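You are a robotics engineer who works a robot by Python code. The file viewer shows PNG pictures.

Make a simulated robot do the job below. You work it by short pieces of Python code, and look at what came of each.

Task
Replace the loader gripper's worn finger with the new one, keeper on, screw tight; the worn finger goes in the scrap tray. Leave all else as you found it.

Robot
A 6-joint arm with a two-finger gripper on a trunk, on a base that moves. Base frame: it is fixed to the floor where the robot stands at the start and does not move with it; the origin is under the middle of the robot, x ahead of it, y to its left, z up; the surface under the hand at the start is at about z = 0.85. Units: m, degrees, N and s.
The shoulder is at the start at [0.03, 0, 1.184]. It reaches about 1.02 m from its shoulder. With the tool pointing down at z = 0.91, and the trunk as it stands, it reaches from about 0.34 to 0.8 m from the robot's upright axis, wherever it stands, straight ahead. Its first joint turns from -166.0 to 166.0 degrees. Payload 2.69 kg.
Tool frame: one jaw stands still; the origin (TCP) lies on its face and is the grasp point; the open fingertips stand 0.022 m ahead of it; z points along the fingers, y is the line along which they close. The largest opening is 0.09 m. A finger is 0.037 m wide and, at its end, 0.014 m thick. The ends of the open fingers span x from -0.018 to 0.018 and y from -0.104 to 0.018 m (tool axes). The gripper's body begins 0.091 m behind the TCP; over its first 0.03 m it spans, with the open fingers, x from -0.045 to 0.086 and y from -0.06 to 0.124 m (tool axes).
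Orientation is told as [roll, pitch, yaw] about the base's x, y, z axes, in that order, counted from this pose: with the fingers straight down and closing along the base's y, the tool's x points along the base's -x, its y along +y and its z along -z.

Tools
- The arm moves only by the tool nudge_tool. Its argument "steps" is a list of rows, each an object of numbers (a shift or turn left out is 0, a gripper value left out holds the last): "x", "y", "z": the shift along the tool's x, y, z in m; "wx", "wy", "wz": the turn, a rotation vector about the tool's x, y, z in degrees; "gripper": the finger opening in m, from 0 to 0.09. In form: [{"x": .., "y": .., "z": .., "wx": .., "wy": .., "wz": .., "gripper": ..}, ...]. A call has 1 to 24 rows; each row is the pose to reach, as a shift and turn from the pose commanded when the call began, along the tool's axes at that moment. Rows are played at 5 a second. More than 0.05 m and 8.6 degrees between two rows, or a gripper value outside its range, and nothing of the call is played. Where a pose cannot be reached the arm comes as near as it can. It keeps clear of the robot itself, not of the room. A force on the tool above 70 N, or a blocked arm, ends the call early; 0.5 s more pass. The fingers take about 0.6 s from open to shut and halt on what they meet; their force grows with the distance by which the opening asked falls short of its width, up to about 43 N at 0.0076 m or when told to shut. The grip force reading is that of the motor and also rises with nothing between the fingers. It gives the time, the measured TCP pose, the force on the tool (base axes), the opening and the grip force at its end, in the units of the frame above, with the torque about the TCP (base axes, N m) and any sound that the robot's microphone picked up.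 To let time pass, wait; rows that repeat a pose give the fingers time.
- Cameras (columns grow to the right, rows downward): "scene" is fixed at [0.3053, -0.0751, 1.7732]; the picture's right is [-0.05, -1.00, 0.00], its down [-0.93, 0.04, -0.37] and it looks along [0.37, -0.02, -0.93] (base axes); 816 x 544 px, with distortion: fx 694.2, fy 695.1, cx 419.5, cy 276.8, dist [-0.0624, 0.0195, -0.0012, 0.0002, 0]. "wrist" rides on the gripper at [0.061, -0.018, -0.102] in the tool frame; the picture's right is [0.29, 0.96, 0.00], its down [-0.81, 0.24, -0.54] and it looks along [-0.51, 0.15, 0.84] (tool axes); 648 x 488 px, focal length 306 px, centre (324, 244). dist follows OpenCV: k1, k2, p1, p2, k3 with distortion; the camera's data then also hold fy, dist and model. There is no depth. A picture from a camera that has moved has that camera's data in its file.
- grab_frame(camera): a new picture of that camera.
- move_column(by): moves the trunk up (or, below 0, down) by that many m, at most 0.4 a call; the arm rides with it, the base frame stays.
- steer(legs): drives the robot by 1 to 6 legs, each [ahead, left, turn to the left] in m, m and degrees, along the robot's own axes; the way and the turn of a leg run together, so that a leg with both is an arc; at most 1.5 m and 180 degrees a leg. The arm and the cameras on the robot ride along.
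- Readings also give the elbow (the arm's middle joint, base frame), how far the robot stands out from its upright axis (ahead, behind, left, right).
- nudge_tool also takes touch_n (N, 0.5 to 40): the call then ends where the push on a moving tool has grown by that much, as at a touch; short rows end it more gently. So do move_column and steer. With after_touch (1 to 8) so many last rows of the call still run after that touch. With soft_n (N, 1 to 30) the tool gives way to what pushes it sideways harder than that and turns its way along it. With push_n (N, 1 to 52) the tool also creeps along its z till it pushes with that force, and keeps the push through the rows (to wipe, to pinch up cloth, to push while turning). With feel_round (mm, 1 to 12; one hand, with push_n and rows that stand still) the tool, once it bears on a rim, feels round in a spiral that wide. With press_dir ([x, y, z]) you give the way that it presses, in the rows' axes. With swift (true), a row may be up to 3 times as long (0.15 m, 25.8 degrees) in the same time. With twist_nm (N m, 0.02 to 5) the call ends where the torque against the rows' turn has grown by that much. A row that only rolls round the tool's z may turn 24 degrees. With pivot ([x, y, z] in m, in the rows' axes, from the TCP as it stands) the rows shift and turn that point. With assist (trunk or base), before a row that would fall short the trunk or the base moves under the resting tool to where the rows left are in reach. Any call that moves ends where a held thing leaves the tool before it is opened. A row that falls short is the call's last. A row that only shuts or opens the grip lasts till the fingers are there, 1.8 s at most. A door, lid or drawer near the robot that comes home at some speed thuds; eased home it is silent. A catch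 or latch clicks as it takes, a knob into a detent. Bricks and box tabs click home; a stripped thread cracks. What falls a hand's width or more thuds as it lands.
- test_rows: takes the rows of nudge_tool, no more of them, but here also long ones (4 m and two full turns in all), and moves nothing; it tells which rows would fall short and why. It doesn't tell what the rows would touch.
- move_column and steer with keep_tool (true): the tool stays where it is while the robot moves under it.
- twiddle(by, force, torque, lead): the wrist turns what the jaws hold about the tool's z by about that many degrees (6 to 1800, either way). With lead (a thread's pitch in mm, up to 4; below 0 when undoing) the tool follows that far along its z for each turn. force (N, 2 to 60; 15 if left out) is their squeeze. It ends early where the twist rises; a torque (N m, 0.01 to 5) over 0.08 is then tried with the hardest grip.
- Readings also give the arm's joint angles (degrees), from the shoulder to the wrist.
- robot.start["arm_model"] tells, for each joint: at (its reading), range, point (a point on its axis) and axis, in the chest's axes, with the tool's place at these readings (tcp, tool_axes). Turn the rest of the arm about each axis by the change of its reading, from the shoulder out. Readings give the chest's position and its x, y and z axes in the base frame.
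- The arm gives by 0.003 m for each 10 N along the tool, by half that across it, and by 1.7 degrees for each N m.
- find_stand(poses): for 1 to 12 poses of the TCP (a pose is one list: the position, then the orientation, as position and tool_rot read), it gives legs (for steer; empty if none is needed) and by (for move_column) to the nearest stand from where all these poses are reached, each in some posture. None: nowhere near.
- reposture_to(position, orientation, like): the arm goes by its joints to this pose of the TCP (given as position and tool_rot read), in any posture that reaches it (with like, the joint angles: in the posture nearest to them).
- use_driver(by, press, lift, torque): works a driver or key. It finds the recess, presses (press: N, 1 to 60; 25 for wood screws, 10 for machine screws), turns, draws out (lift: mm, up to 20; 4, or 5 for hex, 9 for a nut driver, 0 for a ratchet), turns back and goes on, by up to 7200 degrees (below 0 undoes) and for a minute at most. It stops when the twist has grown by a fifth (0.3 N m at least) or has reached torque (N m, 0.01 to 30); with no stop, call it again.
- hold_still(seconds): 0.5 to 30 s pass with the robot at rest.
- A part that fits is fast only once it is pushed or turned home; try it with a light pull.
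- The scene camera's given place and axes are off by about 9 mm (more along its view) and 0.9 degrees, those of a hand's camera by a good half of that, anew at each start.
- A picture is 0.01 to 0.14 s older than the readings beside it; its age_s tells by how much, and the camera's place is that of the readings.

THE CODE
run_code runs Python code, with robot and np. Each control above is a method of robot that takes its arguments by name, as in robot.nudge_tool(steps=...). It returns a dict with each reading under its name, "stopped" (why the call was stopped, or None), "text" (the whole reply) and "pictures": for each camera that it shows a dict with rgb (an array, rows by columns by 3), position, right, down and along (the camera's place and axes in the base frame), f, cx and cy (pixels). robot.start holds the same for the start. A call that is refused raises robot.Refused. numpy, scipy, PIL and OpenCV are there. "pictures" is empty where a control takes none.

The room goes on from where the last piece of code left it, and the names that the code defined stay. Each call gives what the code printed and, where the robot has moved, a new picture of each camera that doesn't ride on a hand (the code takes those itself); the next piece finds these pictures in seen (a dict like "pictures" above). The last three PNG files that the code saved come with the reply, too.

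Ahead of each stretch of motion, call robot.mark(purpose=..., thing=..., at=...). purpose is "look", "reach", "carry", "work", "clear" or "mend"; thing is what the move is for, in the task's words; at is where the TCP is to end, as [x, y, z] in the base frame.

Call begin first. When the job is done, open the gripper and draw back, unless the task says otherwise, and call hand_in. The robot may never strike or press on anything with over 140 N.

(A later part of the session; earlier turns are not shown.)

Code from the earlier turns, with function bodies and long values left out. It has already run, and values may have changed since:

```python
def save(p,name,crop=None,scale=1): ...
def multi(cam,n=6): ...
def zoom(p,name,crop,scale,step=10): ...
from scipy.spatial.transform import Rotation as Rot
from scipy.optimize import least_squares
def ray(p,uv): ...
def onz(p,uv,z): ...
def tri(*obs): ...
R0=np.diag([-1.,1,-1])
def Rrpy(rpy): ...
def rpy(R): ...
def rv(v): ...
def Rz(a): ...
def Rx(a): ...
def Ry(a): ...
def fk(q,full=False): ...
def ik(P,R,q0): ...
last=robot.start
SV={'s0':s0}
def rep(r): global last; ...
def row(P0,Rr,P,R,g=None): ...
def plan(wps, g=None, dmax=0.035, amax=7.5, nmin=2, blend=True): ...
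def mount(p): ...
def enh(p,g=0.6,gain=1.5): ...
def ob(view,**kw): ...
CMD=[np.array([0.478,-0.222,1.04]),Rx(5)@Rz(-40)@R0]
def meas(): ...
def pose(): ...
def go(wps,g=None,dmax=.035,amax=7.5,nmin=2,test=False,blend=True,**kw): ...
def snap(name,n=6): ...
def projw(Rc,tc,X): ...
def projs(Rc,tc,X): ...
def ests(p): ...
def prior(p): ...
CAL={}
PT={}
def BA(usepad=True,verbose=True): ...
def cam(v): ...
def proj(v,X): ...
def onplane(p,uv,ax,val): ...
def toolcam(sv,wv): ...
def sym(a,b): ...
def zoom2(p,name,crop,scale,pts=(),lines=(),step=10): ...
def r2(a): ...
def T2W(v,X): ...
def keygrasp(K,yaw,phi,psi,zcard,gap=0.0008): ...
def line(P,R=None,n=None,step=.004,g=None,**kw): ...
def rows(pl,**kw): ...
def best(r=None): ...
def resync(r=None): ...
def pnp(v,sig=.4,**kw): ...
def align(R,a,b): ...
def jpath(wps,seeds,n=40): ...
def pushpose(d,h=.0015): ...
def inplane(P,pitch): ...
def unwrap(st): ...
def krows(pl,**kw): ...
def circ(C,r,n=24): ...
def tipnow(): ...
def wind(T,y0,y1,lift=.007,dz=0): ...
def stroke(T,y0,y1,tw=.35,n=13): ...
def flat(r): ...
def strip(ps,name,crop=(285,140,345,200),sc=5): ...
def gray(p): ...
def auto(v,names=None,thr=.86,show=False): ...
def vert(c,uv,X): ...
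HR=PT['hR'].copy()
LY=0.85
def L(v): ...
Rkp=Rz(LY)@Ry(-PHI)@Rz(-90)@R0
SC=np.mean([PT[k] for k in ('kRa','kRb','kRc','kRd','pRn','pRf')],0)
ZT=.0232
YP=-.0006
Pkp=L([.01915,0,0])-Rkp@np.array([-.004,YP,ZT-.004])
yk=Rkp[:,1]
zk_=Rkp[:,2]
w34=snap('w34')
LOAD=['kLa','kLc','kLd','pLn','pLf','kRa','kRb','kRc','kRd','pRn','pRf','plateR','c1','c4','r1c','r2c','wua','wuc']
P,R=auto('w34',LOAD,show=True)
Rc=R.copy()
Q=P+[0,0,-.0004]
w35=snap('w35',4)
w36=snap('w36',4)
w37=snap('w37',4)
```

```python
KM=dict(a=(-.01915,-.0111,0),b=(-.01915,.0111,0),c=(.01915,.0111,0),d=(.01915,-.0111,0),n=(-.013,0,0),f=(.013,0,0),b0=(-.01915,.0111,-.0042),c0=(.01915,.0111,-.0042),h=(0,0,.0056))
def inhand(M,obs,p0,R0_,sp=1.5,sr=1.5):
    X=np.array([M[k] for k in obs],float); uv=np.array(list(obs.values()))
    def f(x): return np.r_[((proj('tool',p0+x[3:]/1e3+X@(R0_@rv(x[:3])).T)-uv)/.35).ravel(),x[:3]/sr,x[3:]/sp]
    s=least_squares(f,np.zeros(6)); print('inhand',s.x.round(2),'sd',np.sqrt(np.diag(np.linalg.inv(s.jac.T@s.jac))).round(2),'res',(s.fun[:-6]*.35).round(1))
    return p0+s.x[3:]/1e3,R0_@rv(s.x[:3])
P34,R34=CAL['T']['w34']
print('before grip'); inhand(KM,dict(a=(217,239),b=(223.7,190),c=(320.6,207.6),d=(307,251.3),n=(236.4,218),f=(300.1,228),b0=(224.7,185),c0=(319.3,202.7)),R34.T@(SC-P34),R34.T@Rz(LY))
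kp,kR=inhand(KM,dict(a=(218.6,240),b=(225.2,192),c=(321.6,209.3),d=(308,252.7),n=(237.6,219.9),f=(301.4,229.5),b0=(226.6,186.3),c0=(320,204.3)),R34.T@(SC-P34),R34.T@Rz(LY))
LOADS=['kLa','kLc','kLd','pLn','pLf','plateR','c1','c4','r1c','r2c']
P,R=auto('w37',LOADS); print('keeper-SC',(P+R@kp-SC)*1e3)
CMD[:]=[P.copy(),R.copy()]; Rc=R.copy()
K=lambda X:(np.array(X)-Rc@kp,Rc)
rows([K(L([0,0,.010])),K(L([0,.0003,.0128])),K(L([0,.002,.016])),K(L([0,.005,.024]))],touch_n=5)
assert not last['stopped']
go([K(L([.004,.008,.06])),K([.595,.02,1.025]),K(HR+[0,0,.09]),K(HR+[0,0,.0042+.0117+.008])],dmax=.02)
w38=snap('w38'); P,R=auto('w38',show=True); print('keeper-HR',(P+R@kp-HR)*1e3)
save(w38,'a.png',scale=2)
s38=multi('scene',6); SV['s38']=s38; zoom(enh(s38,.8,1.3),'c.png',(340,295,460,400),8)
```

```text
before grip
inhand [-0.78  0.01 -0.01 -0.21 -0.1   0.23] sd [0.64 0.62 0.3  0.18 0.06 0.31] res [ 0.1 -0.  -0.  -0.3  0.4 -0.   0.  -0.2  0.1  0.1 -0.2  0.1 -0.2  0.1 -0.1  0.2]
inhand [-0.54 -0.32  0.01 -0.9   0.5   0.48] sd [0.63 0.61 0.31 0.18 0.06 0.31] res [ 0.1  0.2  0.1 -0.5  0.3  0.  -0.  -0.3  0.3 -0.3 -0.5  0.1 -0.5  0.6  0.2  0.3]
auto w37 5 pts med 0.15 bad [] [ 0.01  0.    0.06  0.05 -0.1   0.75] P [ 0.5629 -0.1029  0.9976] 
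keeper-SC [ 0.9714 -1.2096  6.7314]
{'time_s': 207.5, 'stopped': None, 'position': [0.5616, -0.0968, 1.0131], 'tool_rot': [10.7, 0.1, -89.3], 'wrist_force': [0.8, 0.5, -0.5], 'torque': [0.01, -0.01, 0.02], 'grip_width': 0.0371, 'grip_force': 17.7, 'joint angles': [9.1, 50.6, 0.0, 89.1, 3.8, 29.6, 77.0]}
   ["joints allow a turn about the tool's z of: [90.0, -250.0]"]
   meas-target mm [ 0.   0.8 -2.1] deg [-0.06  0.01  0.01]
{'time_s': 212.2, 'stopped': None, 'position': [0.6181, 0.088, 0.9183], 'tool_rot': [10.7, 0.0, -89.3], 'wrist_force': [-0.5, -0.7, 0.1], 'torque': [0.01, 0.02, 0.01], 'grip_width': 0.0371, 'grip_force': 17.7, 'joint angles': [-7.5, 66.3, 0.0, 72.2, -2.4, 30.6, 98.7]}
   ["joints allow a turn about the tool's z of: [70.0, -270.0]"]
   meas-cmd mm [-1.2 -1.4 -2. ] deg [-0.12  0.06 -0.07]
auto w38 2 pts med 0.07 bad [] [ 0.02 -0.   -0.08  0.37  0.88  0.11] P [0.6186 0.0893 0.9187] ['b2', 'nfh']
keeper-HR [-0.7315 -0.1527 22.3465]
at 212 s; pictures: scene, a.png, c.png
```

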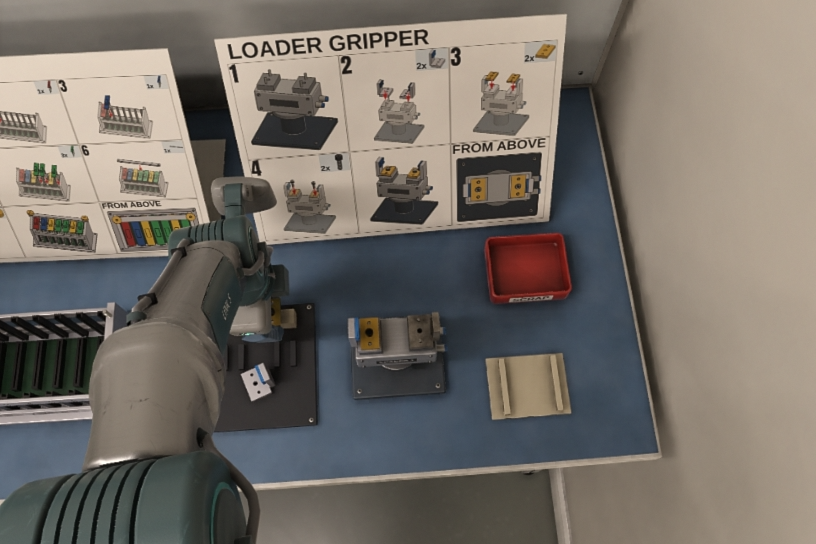

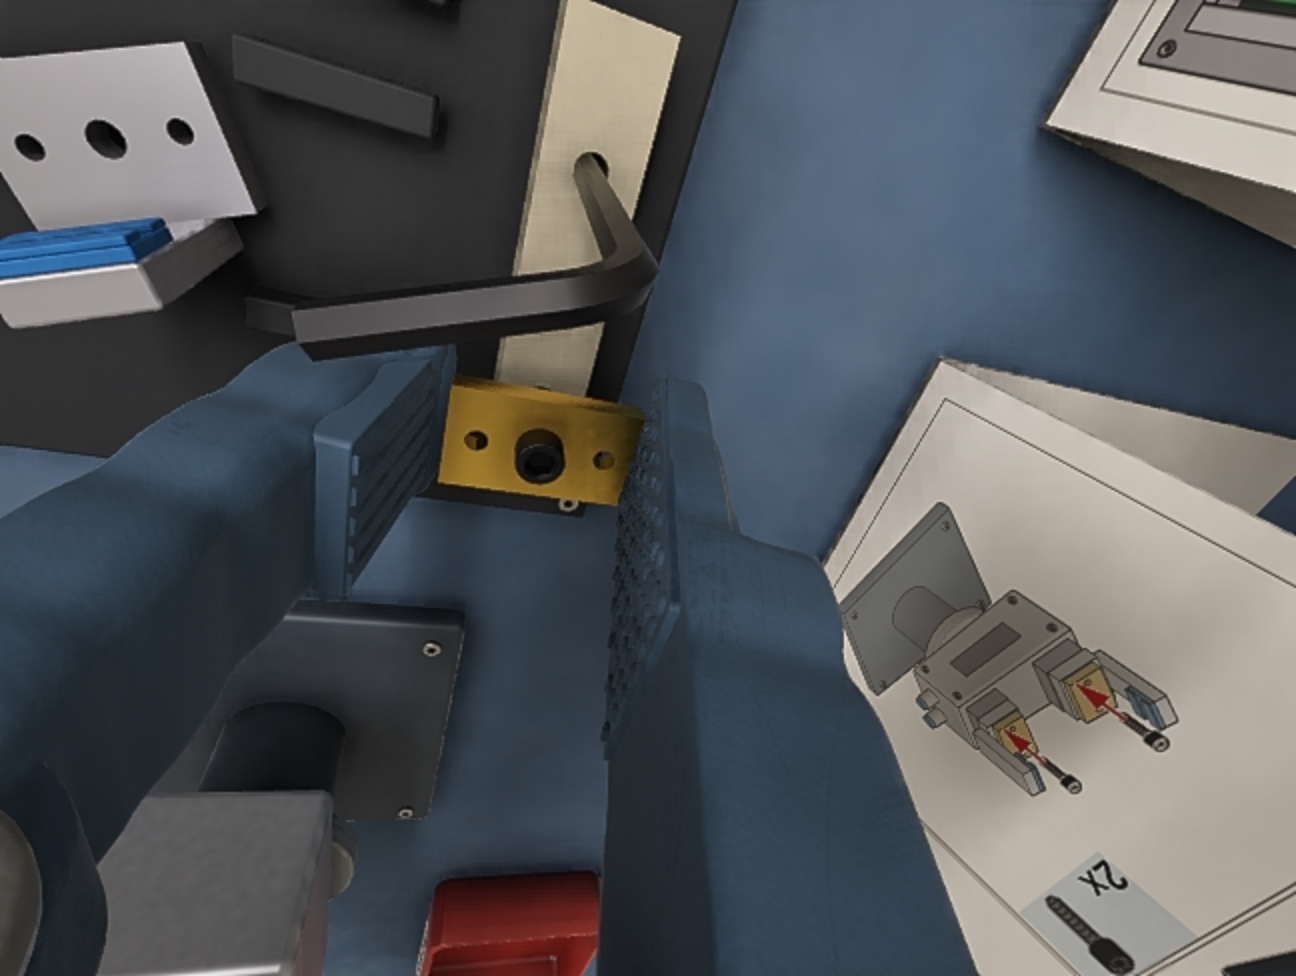

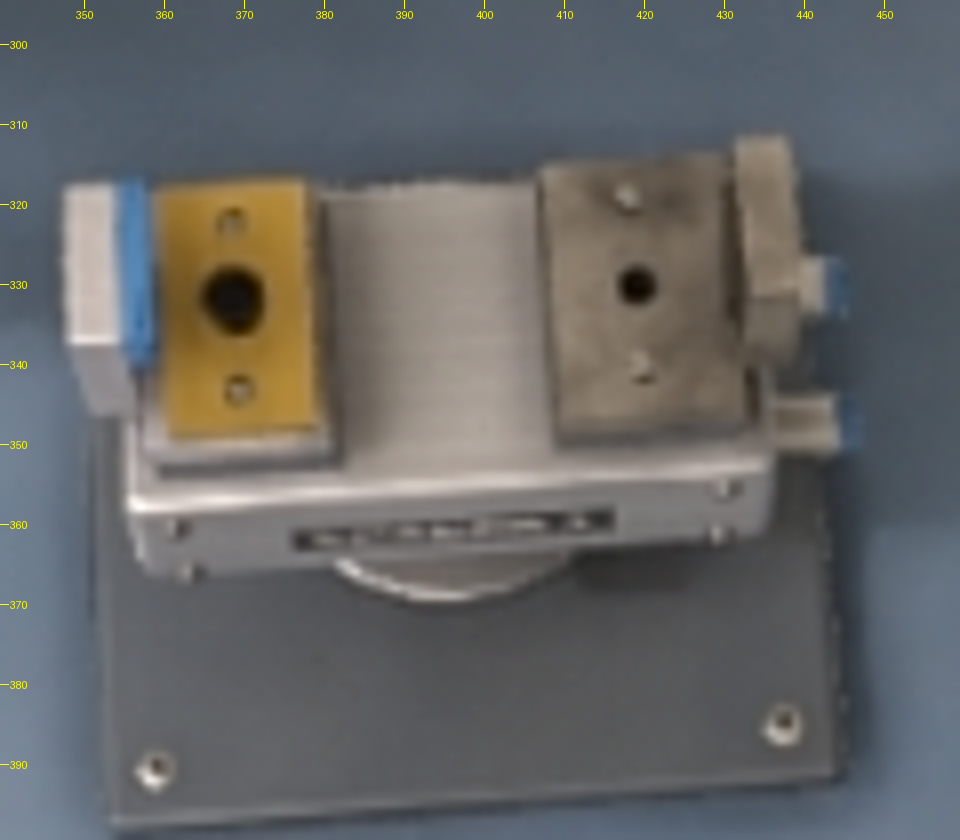

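```python
zoom2(enh(w38,.8,1.1),'a.png',(0,0,180,175),7,pts=proj('w38',[PT[k] for k in ('nfh','nfm','nff','nfc','nfd','nua','nub')]))
zoom2(enh(w38,.8,1.1),'b.png',(200,0,360,270),5,pts=proj('w38',[PT[k] for k in ('b2','hL','hR','matRf')]))
zoom2(enh(w38,.7,1.4),'c.png',(190,170,340,420),5,pts=proj('w38',[PT[k] for k in ('plateLf','plateRf','hR','matRf')]))
```

```text
at 212 s; pictures: a.png, b.png, c.png
```

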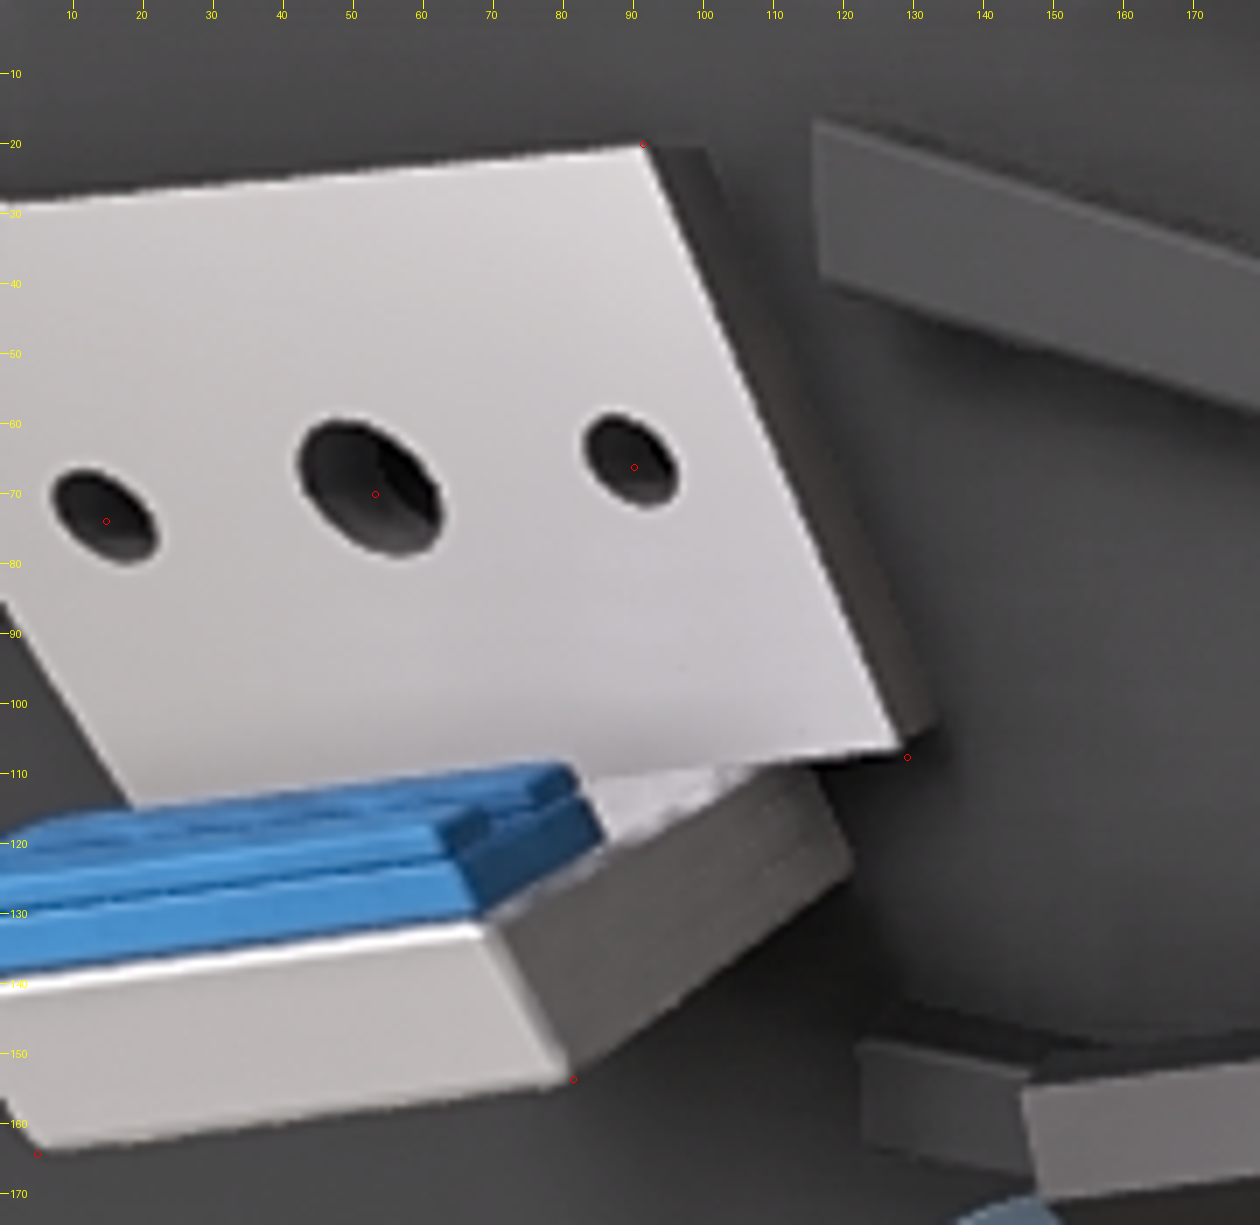

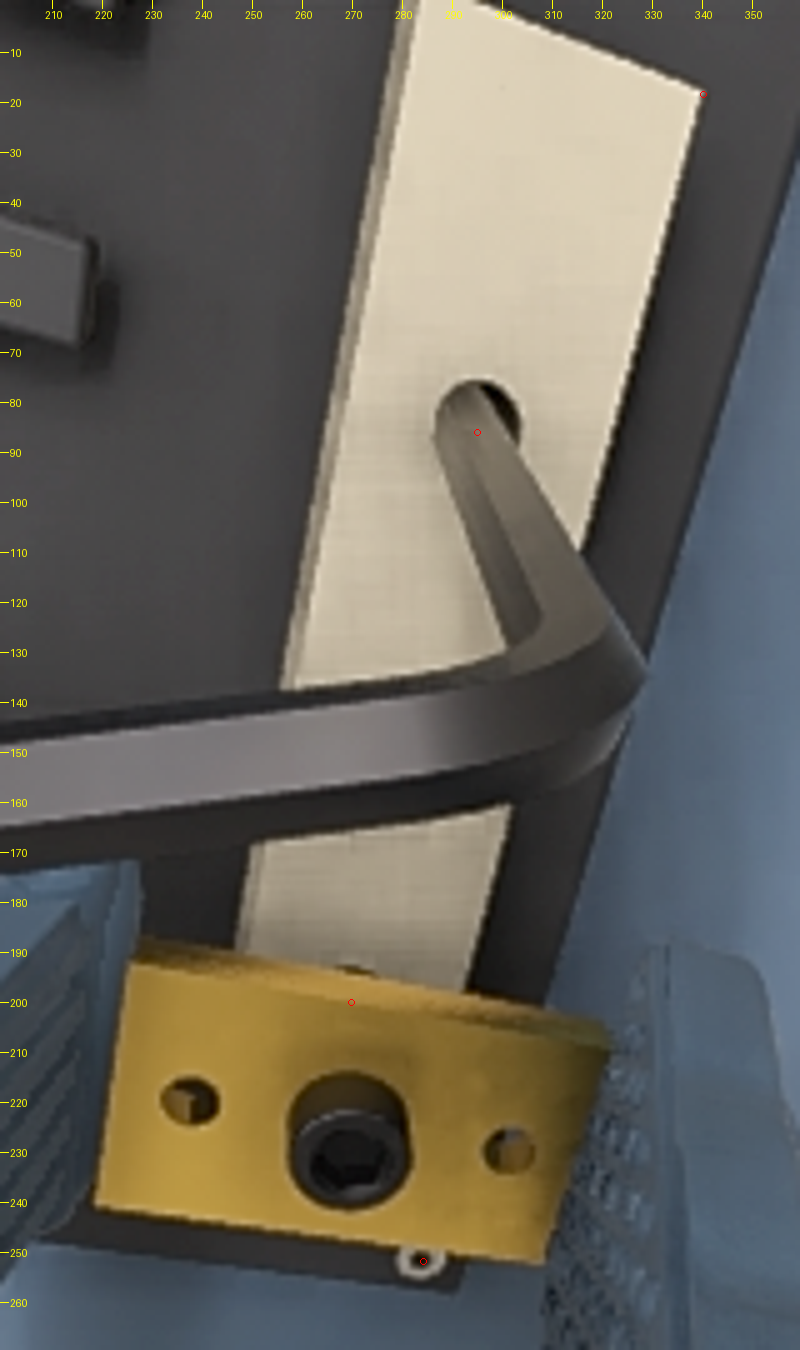

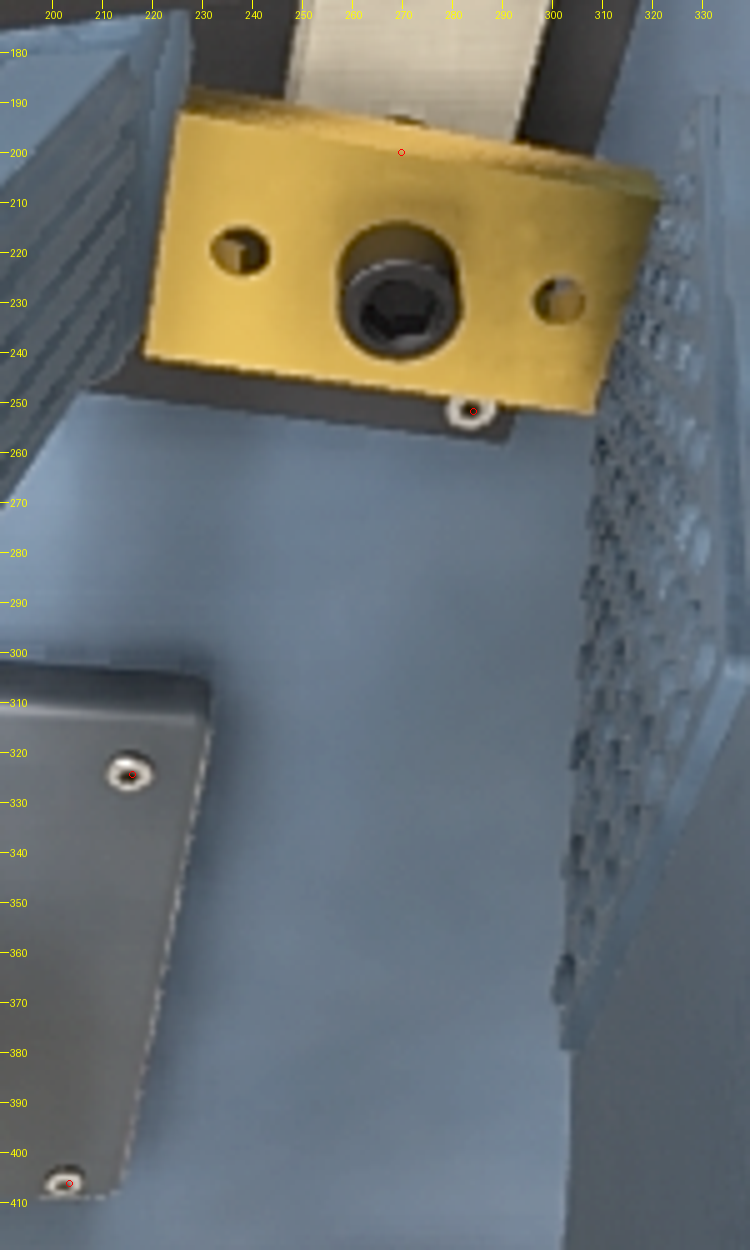

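```python
ob('w38',nfh=(14.7,73.4),nfm=(52.6,69.3),nff=(89.7,65.3),nfc=(91.6,20.2),nfd=(128.3,106.3),nua=(5,164),nub=(81.5,154),b2=(340.3,17.8),hL=(295,85),matRf=(283.7,251.7),plateLf=(215.3,324.7),plateRf=(202.3,406.6))
BA(verbose=False); HR=PT['hR'].copy(); HL=PT['hL'].copy(); SC=np.mean([PT[k] for k in ('kRa','kRb','kRc','kRd','pRn','pRf')],0)
for k in ('hR','hL','nfh','nfm','nff','nfa','nfb','nfc','nfd','nua','nub'): print(k,PT[k])
def head_in_keeper(uv,h=.0056):
    o,d=ray(cam('tool'),uv); o=kR.T@(o-kp); d=kR.T@d; return o+d*(h-o[2])/d[2]
kp,kR=inhand(KM,dict(a=(218.3,240.6),b=(225.4,192),c=(321.6,209.3),d=(308,252.5),n=(237.6,219.9),f=(301.4,229.6)),kp,kR)
hk=head_in_keeper((269.6,231.2)); print('head',hk*1e3)
P,R=CAL['T']['w38']; sp_=kp+kR@[hk[0]*.5,hk[1]*.5,-.016]; print('screw tip-HR',(P+R@sp_-HR)*1e3, 'keeper rpy',Rot.from_matrix(R@kR).as_euler('xyz',degrees=True))
CMD[:]=[P.copy(),R.copy()]; Rc=R.copy()
rows([(HR+[0,0,d]-Rc@sp_,Rc) for d in (.004,.002,.0005,-.001,-.003,-.005)],touch_n=4)
w39=snap('w39',4); BLK=['b2','nfh','nfm','nff','nfc','nfd','plateLf','matRf','nub']; P,R=auto('w39',BLK,show=True); print('screw tip-HR',(P+R@sp_-HR)*1e3)
zoom2(enh(w39,.7,1.4),'c.png',(190,150,340,280),7,pts=[(269.6,231.2)])
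```

```text
hR [0.6038 0.0836 0.8762]
hL [0.6029 0.1338 0.8762]
nfh [0.5053 0.1071 0.8621]
nfm [0.5173 0.1121 0.8621]
nff [0.5293 0.117  0.8621]
nfa [0.4935 0.1167 0.8621]
nfb [0.5044 0.0899 0.8621]
nfc [0.531  0.132  0.8621]
nfd [0.5418 0.1056 0.862 ]
nua [0.5149 0.0865 0.8937]
nub [0.5368 0.0956 0.8938]
inhand [-0.14  0.52 -0.04  0.05  0.02 -0.24] sd [0.67 0.62 0.31 0.22 0.07 0.37] res [ 0.2  0.1 -0.2 -0.1  0.3  0.  -0.  -0.   0.2  0.  -0.5  0.1]
head [-0.6594  0.3706  5.6   ]
screw tip-HR [-1.0368 -0.0811  6.8472] keeper rpy [-0.6974  0.2196  0.8029]
{'time_s': 213.8, 'stopped': None, 'position': [0.6192, 0.0893, 0.9057], 'tool_rot': [10.7, 0.0, -89.3], 'wrist_force': [0.1, -1.0, 0.0], 'torque': [0.0, 0.01, -0.02], 'grip_width': 0.0371, 'grip_force': 17.8, 'joint angles': [-7.5, 67.7, 0.0, 71.3, -2.5, 30.1, 98.8]}
   ["joints allow a turn about the tool's z of: [70.0, -270.0]"]
   meas-target mm [-0.1 -0.  -0.6] deg [-0.01  0.03 -0.04]
auto w39 7 pts med 0.06 bad [] [-0.01 -0.02  0.02 -0.18 -0.08  0.39] P [0.6193 0.089  0.9067] ['b2', 'nfm', 'nff', 'nfc', 'nfd', 'plateLf', 'nub']
screw tip-HR [-0.2432 -0.1145 -5.1556]
at 214 s; pictures: scene, c.png
```

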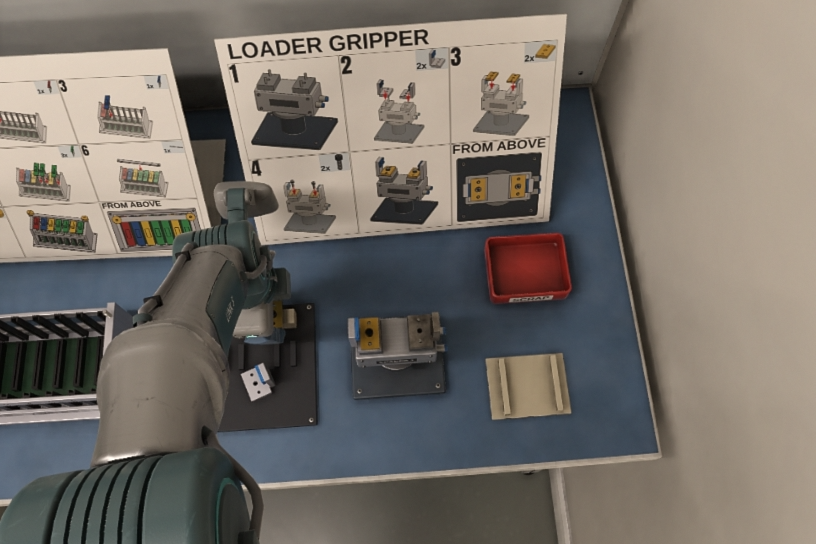

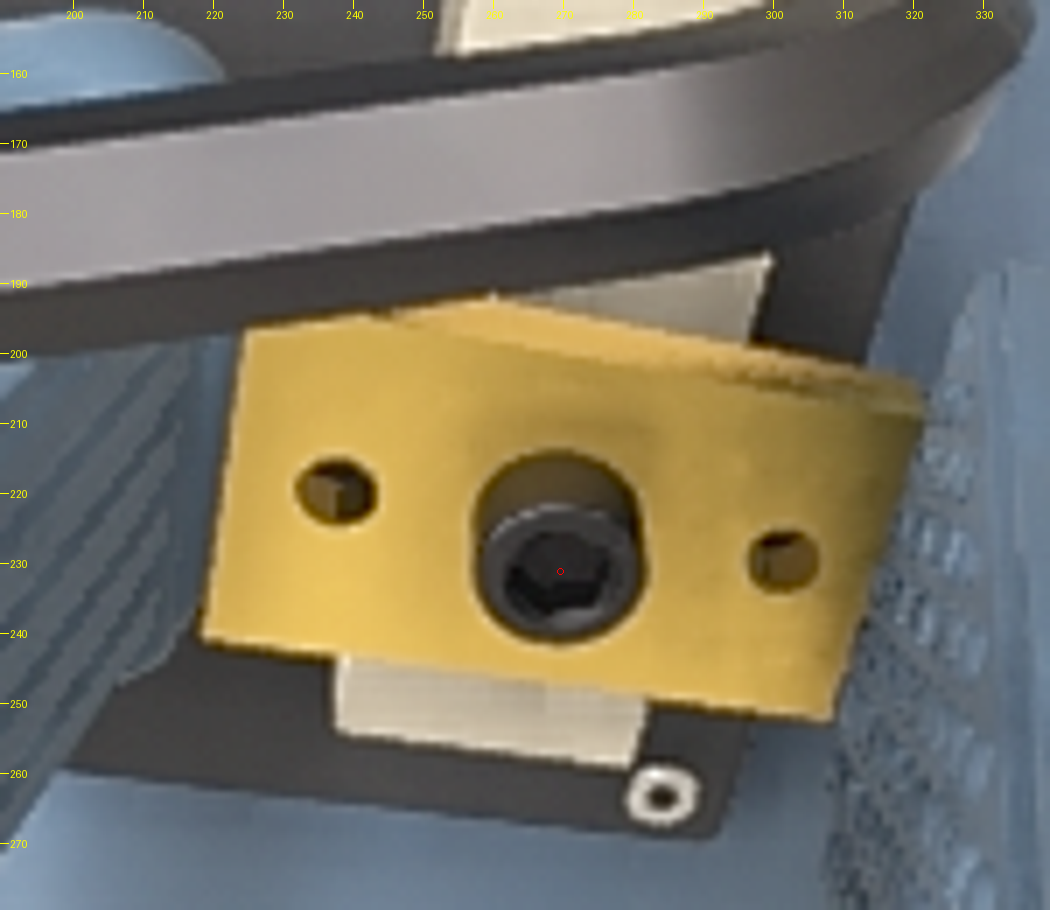

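```python
CMD[0]=P.copy()
rows([(HR+[0,0,d]-Rc@sp_,Rc) for d in (-.008,-.0100,-.011,-.0117)],touch_n=2.5)
Pkb=pose()[0]; Rkb=Rc.copy()
robot.mark(purpose='clear',thing='keeper',at=(Pkb+[0,0,.06]).tolist())
rows([(Pkb,Rc,.046),(Pkb+Rc[:,1]*.002+[0,0,.001],Rc,.046),(Pkb+Rc[:,1]*.002+[0,0,.014],Rc,.046)])
w40=snap('w40',4); P,R=auto('w40',BLK); zoom(enh(w40,.7,1.4),'c.png',(190,130,340,280),7)
CMD[0]=P.copy()
Rf=Rz(LY-90)@R0
Pf=L([.01175,-.019,.003])-Rf@np.array([0,YP,ZT]); print(Pf)
robot.mark(purpose='reach',thing='worn finger',at=Pf.tolist())
pre=Pf+Rf[:,1]*.003
go([(P+[-.005,-.002,.10],Rc),(np.array([.59,0,1.05]),Rf),(pre+[0,0,.055],Rf),(pre+[0,0,.012],Rf)],g=.034,dmax=.028)
w41=snap('w41',4); P,R=auto('w41',LOADS+['wua','wub','plateL','plateLf','plateRf'],show=True); print(R.T@(L([.01175,-.019,.003])-P)); save(enh(w41,.8,1.2),'a.png',scale=2)
```

```text
{'time_s': 214.9, 'stopped': None, 'position': [0.6191, 0.0883, 0.9003], 'tool_rot': [10.7, 0.0, -89.3], 'wrist_force': [-0.3, -0.8, -0.8], 'torque': [0.01, 0.02, 0.03], 'grip_width': 0.0371, 'grip_force': 17.8, 'joint angles': [-7.5, 68.5, 0.0, 70.7, -2.5, 29.9, 98.9]}
   ["joints allow a turn about the tool's z of: [70.0, -270.0]"]
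   meas-target mm [-0.1 -0.6 -0.1] deg [-0.08  0.02  0.01]
{'time_s': 216.5, 'stopped': None, 'position': [0.6213, 0.0893, 0.915], 'tool_rot': [10.7, 0.0, -89.3], 'wrist_force': [-0.4, 0.8, -0.8], 'torque': [-0.02, 0.0, 0.0], 'grip_width': 0.046, 'grip_force': 0.1, 'joint angles': [-7.5, 67.3, 0.0, 70.6, -2.4, 31.3, 98.7]}
   ["joints allow a turn about the tool's z of: [70.0, -270.0]"]
   meas-target mm [0.4 0.2 0.8] deg [-0.03  0.09 -0.03]
auto w40 7 pts med 0.08 bad [] [-0.02 -0.05  0.03  0.82 -0.05 -0.45] P [0.6228 0.0893 0.9149] 
[ 0.559  -0.1261  0.9973]
{'time_s': 220.6, 'stopped': None, 'position': [0.5621, -0.1266, 1.0089], 'tool_rot': [-0.3, -0.1, -89.1], 'wrist_force': [0.2, 1.1, 0.2], 'torque': [-0.04, 0.0, 0.02], 'grip_width': 0.0343, 'grip_force': 0.2, 'joint angles': [10.9, 56.2, 0.0, 76.5, -0.1, 47.4, 78.2]}
   ["joints allow a turn about the tool's z of: [90.0, -250.0]"]
   meas-cmd mm [ 0.1 -0.6 -0.4] deg [-0.1   0.3   0.05]
auto w41 5 pts med 0.30 bad [] [ 0.1   0.05 -0.07  0.9   0.27  0.06] P [ 0.5632 -0.1252  1.0097] ['kLd', 'plateR', 'c4', 'r2c', 'plateRf']
[-0.0008 -0.0046  0.0357]
at 221 s; pictures: scene, c.png, a.png
```

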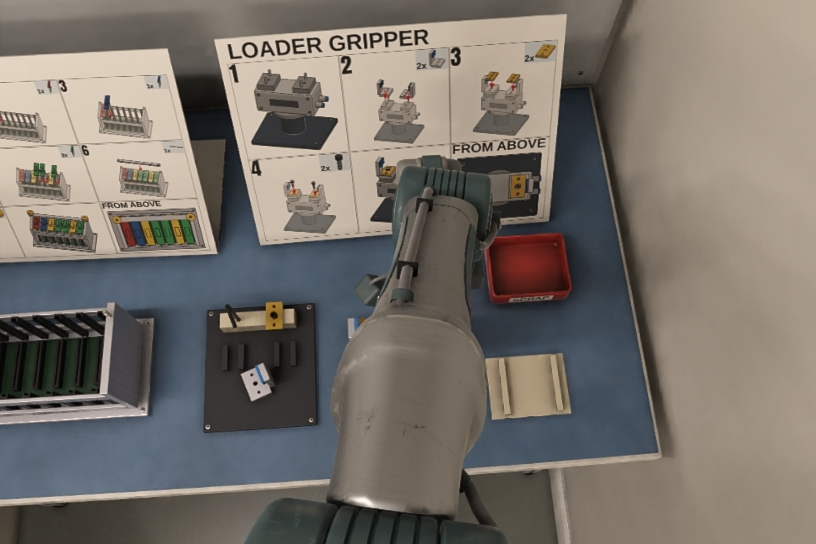

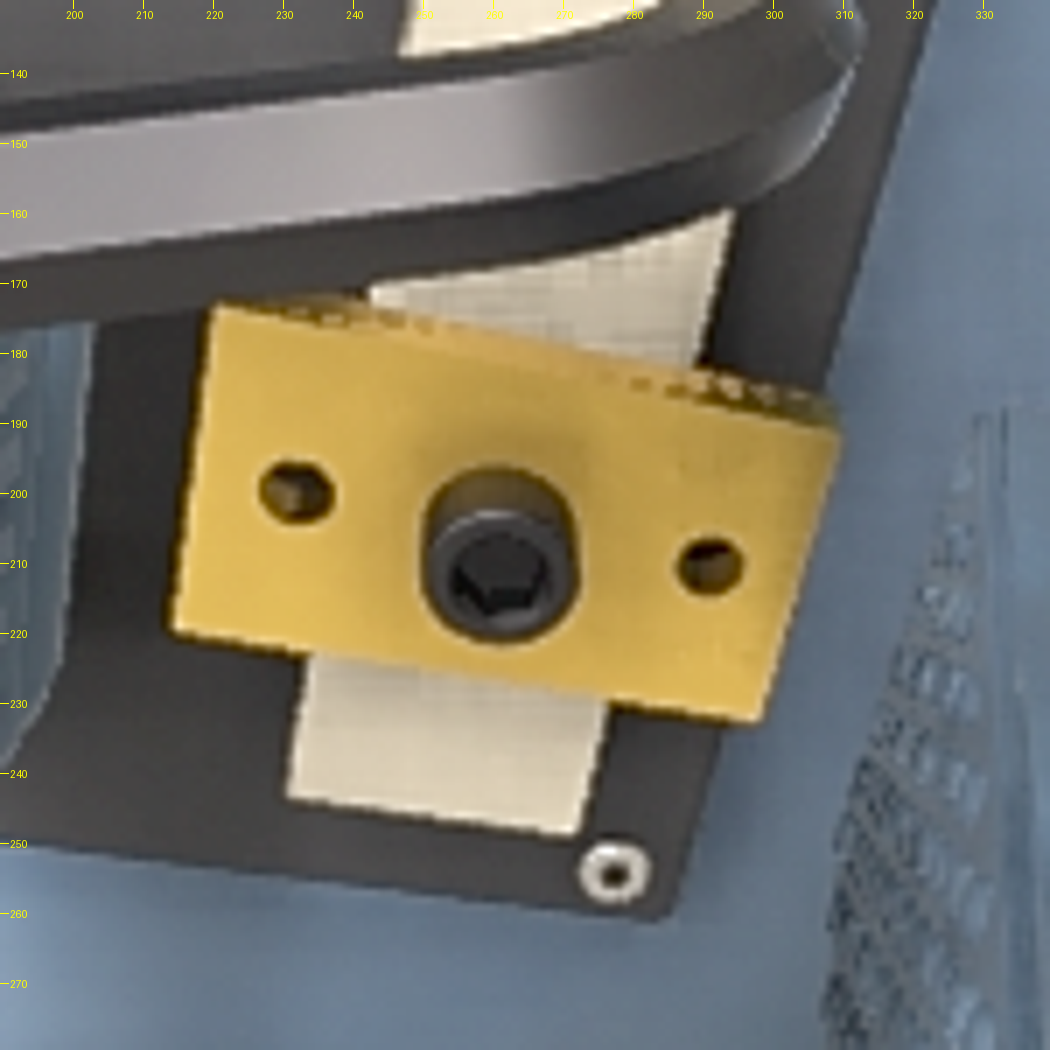

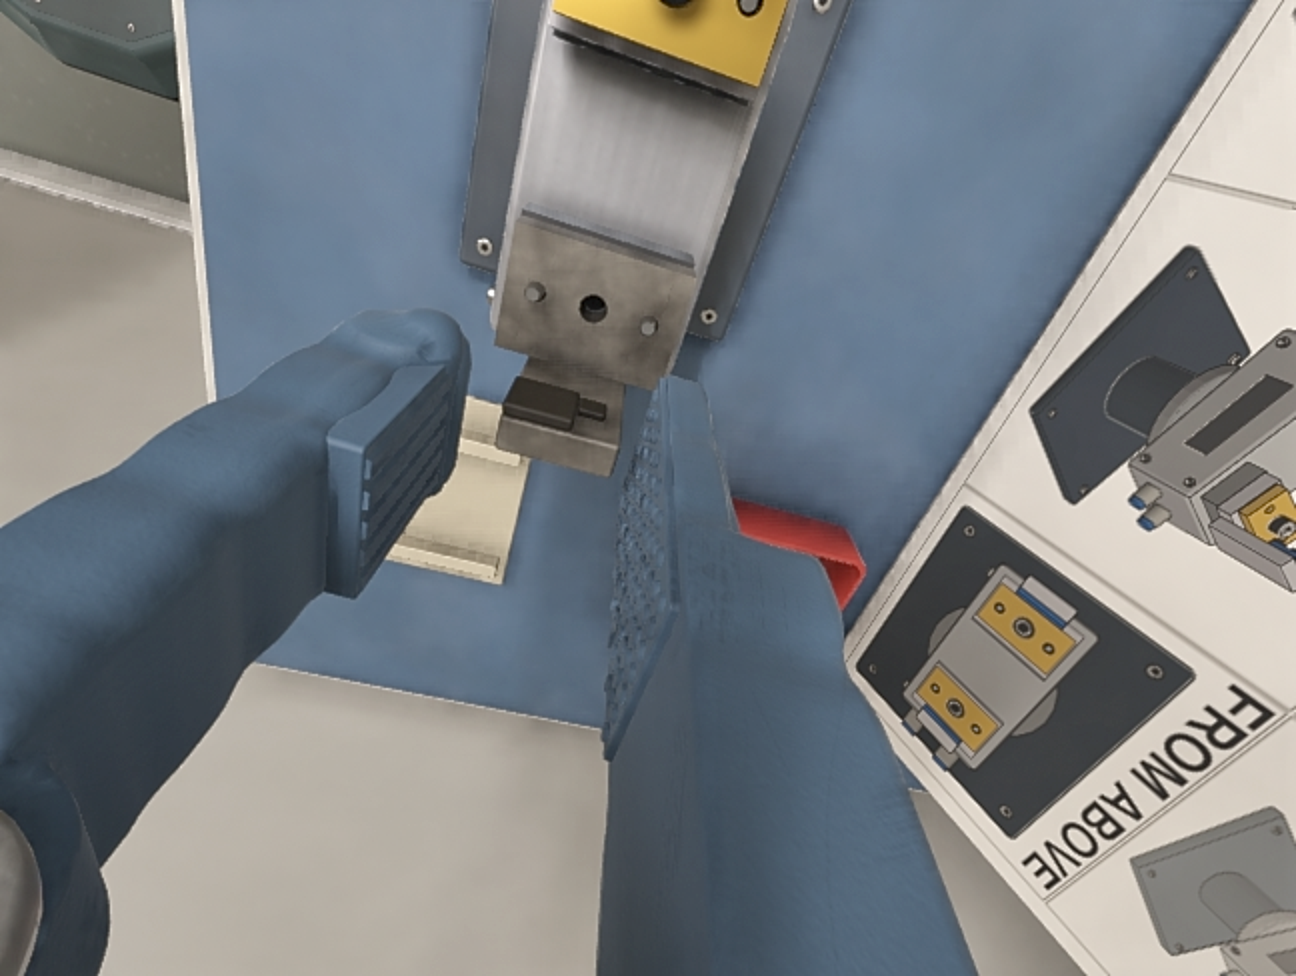

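```python
CMD[:]=[P.copy(),R.copy()]
rows([(Pf+Rf[:,1]*.002+[0,0,.004],Rf,.03),(Pf+Rf[:,1]*.0006,Rf,.028),(Pf+Rf[:,1]*.0002,Rf,.028),(Pf+Rf[:,1]*.0002,Rf,.017),(Pf+Rf[:,1]*.0002,Rf,.017)])
w42=snap('w42',6); P,R=auto('w42',LOADS+['wua','wub','plateL','plateLf','plateRf'],show=True); print(R.T@(L([.01175,-.019,.003])-P))
zoom2(enh(w42,.8,1.3),'a.png',(225,100,375,270),8,pts=proj('w42',[PT[k] for k in ('plateR','plateRf','wua','wub','wuc','wud')]+[L([-.013,0,-.0012]),L([.013,0,-.0012]),L([0,0,-.0042])]))
for a,b in [((535,219),(493,296)),((631,257),(487,239)),((550,378),(560,234)),((458,354),(570,289)),((527,354),(554.5,244))]: print(tri((cam('w2'),a),(cam('s'),b)))
print('sign',tri((cam('w2'),(611,348)),(cam('s'),(539.5,210))),tri((cam('w0'),(193.5,335)),(cam('s'),(534.7,158.5))),tri((cam('w0'),(264,346.5)),(cam('s'),(463.5,164))))
```

```text
{'time_s': 222.2, 'stopped': None, 'position': [0.5575, -0.1258, 0.9971], 'tool_rot': [0.2, 0.1, -89.1], 'wrist_force': [0.2, 0.4, 0.0], 'torque': [0.04, -0.02, 0.03], 'grip_width': 0.0229, 'grip_force': 33.5, 'joint angles': [11.1, 56.7, 0.0, 77.9, 0.2, 45.1, 77.9]}
   ['mean force: [0.15, 0.04, 0.22]', "joints allow a turn about the tool's z of: [90.0, -250.0]"]
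   meas-target mm [-1.4  0.4 -0.4] deg [ 0.06 -0.19  0.07]
auto w42 4 pts med 0.16 bad [] [-0.01  0.02 -0.01  0.47 -0.18  0.4 ] P [ 0.5583 -0.1259  0.9973] ['kLd', 'plateR', 'c4', 'r2c']
[-0.0002  0.      0.0232]
(array([ 0.6137, -0.2125,  0.8827]), [0.0005, 0.0005])
(array([ 0.6996, -0.2122,  0.8787]), [0.0003, 0.0003])
(array([ 0.7011, -0.3159,  0.8795]), [0.0, 0.0])
(array([ 0.6192, -0.3187,  0.8781]), [0.0005, 0.0005])
(array([ 0.695 , -0.3114,  0.8587]), [0.0002, 0.0002])
sign (array([ 0.7423, -0.286 ,  0.8747]), [0.0065, 0.0065]) (array([ 0.7847, -0.2789,  0.9476]), [0.0003, 0.0003]) (array([ 0.782 , -0.1816,  0.9467]), [0.0003, 0.0003])
at 222 s; pictures: scene, a.png
```

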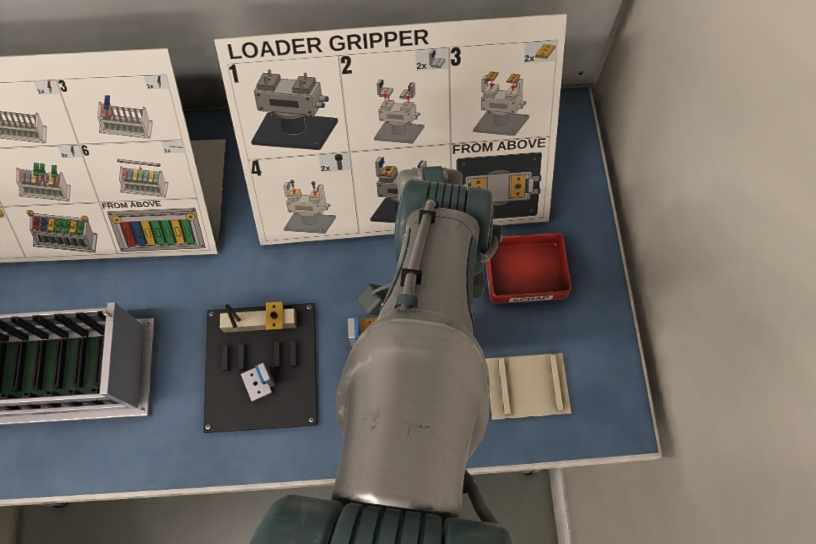

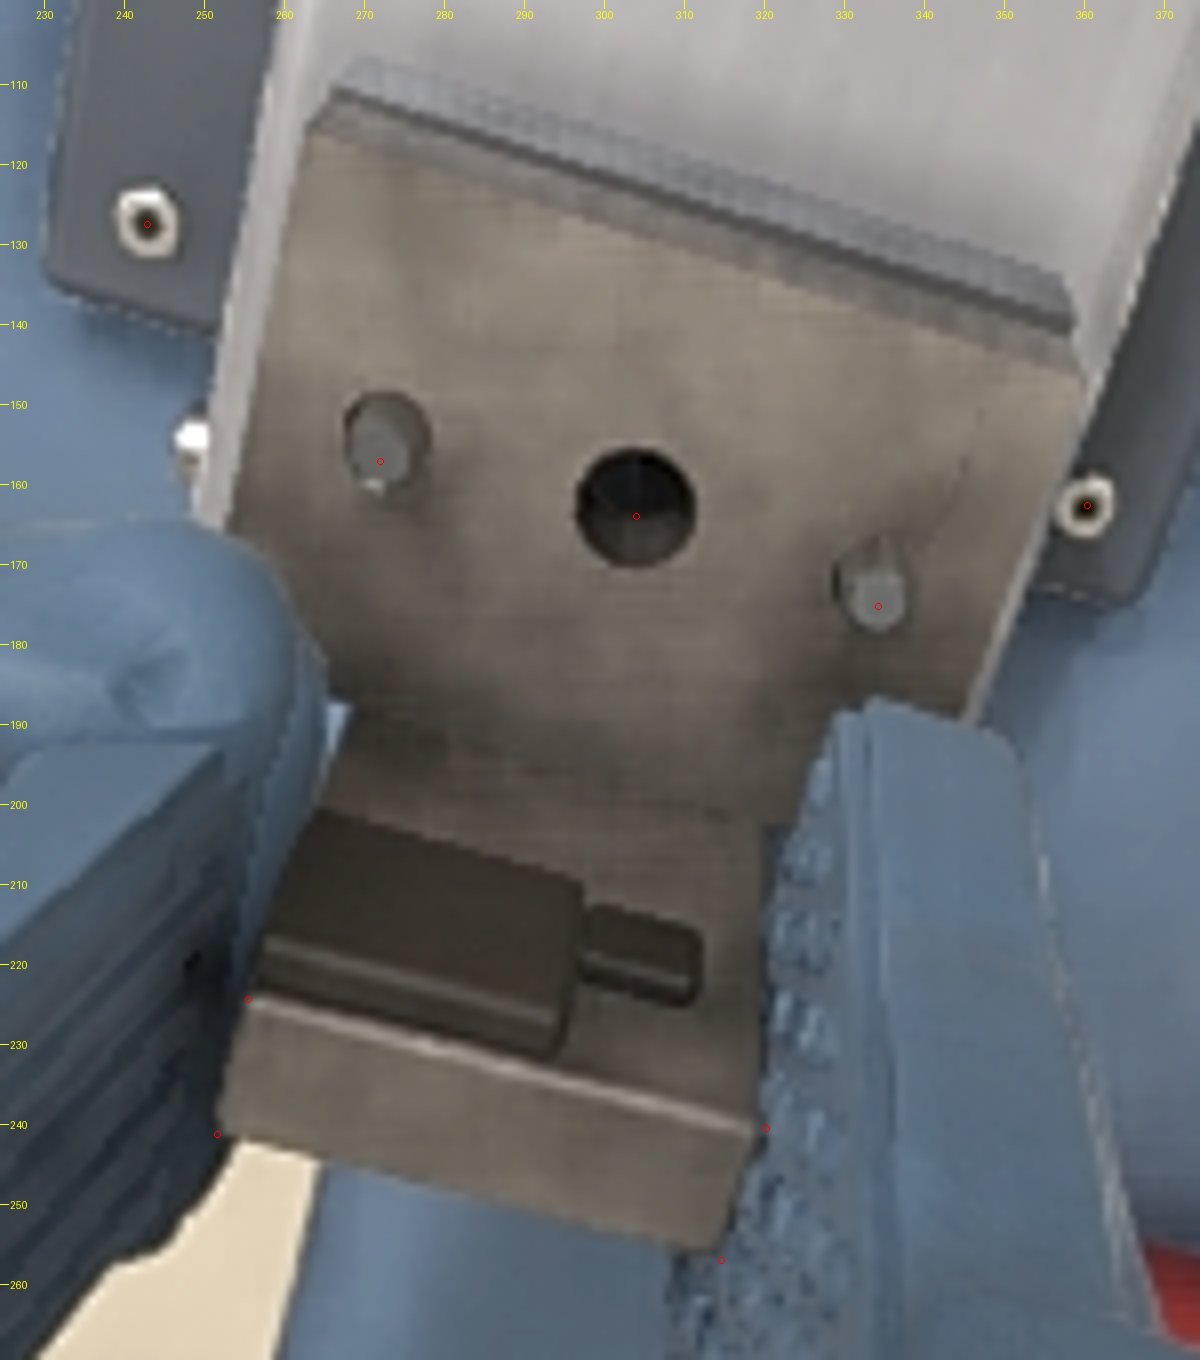

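```python
P,R=pnp('w42',plateR=(242.8,127.4),plateRf=(360.3,162.9),wua=(251,241),wub=(255.3,223.8),wuc=(314.5,256.7),wud=(320,240.7))
Pseat,Rseat=P.copy(),R.copy()
c=cam('w42'); print('pins',[Rz(-LY)@(onz(c,uv,SC[2]-.0012)-SC)*1e3 for uv in [(271.9,156.7),(334.3,174.7)]],'hole',Rz(-LY)@(onz(c,(303.9,163),SC[2]-.0042)-SC)*1e3)
CMD[:]=[P.copy(),R.copy()]
Rt=Rz(LY)@Ry(-13)@Rz(-90)@R0; Pt=np.array([.675,-.258,.897])
robot.mark(purpose='carry',thing='worn finger',at=Pt.tolist())
print(ik(Pt,Rt,last['joint angles']))
r=rows([(P+[0,0,d],R) for d in (.002,.005,.009,.013,.018)],touch_n=15)
if not r['stopped']:
    pathD=[(P+[.005,-.01,.04],R),(Pt+[-.01,.005,.11],Rt),(Pt+[0,0,.016],Rt)]
    go(pathD+[(Pt-[0,0,.005],Rt)],dmax=.025,test=True)
w43=snap('w43',4); zoom(enh(w43,.8,1.3),'a.png',(225,90,375,270),7)
```

```text
pnp w42 [ 0.05  0.03  0.05  0.62 -0.36  0.22] res px [ 0.   0.  -0.  -0.2  0.3  0.1 -0.2  0.2 -0.1  0.2  0.  -0.3] P [ 0.5585 -0.126   0.9971]
pins [array([-12.9592,   0.0321,  -1.2   ]), array([13.0139,  0.1453, -1.2   ])] hole [-0.0608  0.2795 -4.2   ]
(array([19.9631, 85.729 ,  0.    , 32.7994,  6.0669, 49.4047, 65.7211]), np.float64(7.199359423140184e-28))
{'time_s': 223.6, 'stopped': None, 'position': [0.5584, -0.1267, 1.0151], 'tool_rot': [0.3, 0.1, -89.1], 'wrist_force': [-0.2, -0.8, -0.3], 'torque': [0.01, -0.01, -0.03], 'grip_width': 0.0229, 'grip_force': 33.7, 'joint angles': [11.1, 55.0, 0.0, 78.2, 0.1, 46.5, 77.9]}
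   ["joints allow a turn about the tool's z of: [90.0, -250.0]"]
   meas-target mm [-0.2 -0.5  0.2] deg [-0.04 -0.13 -0.02]
14 every row is in reach
at 224 s; pictures: scene, a.png
```

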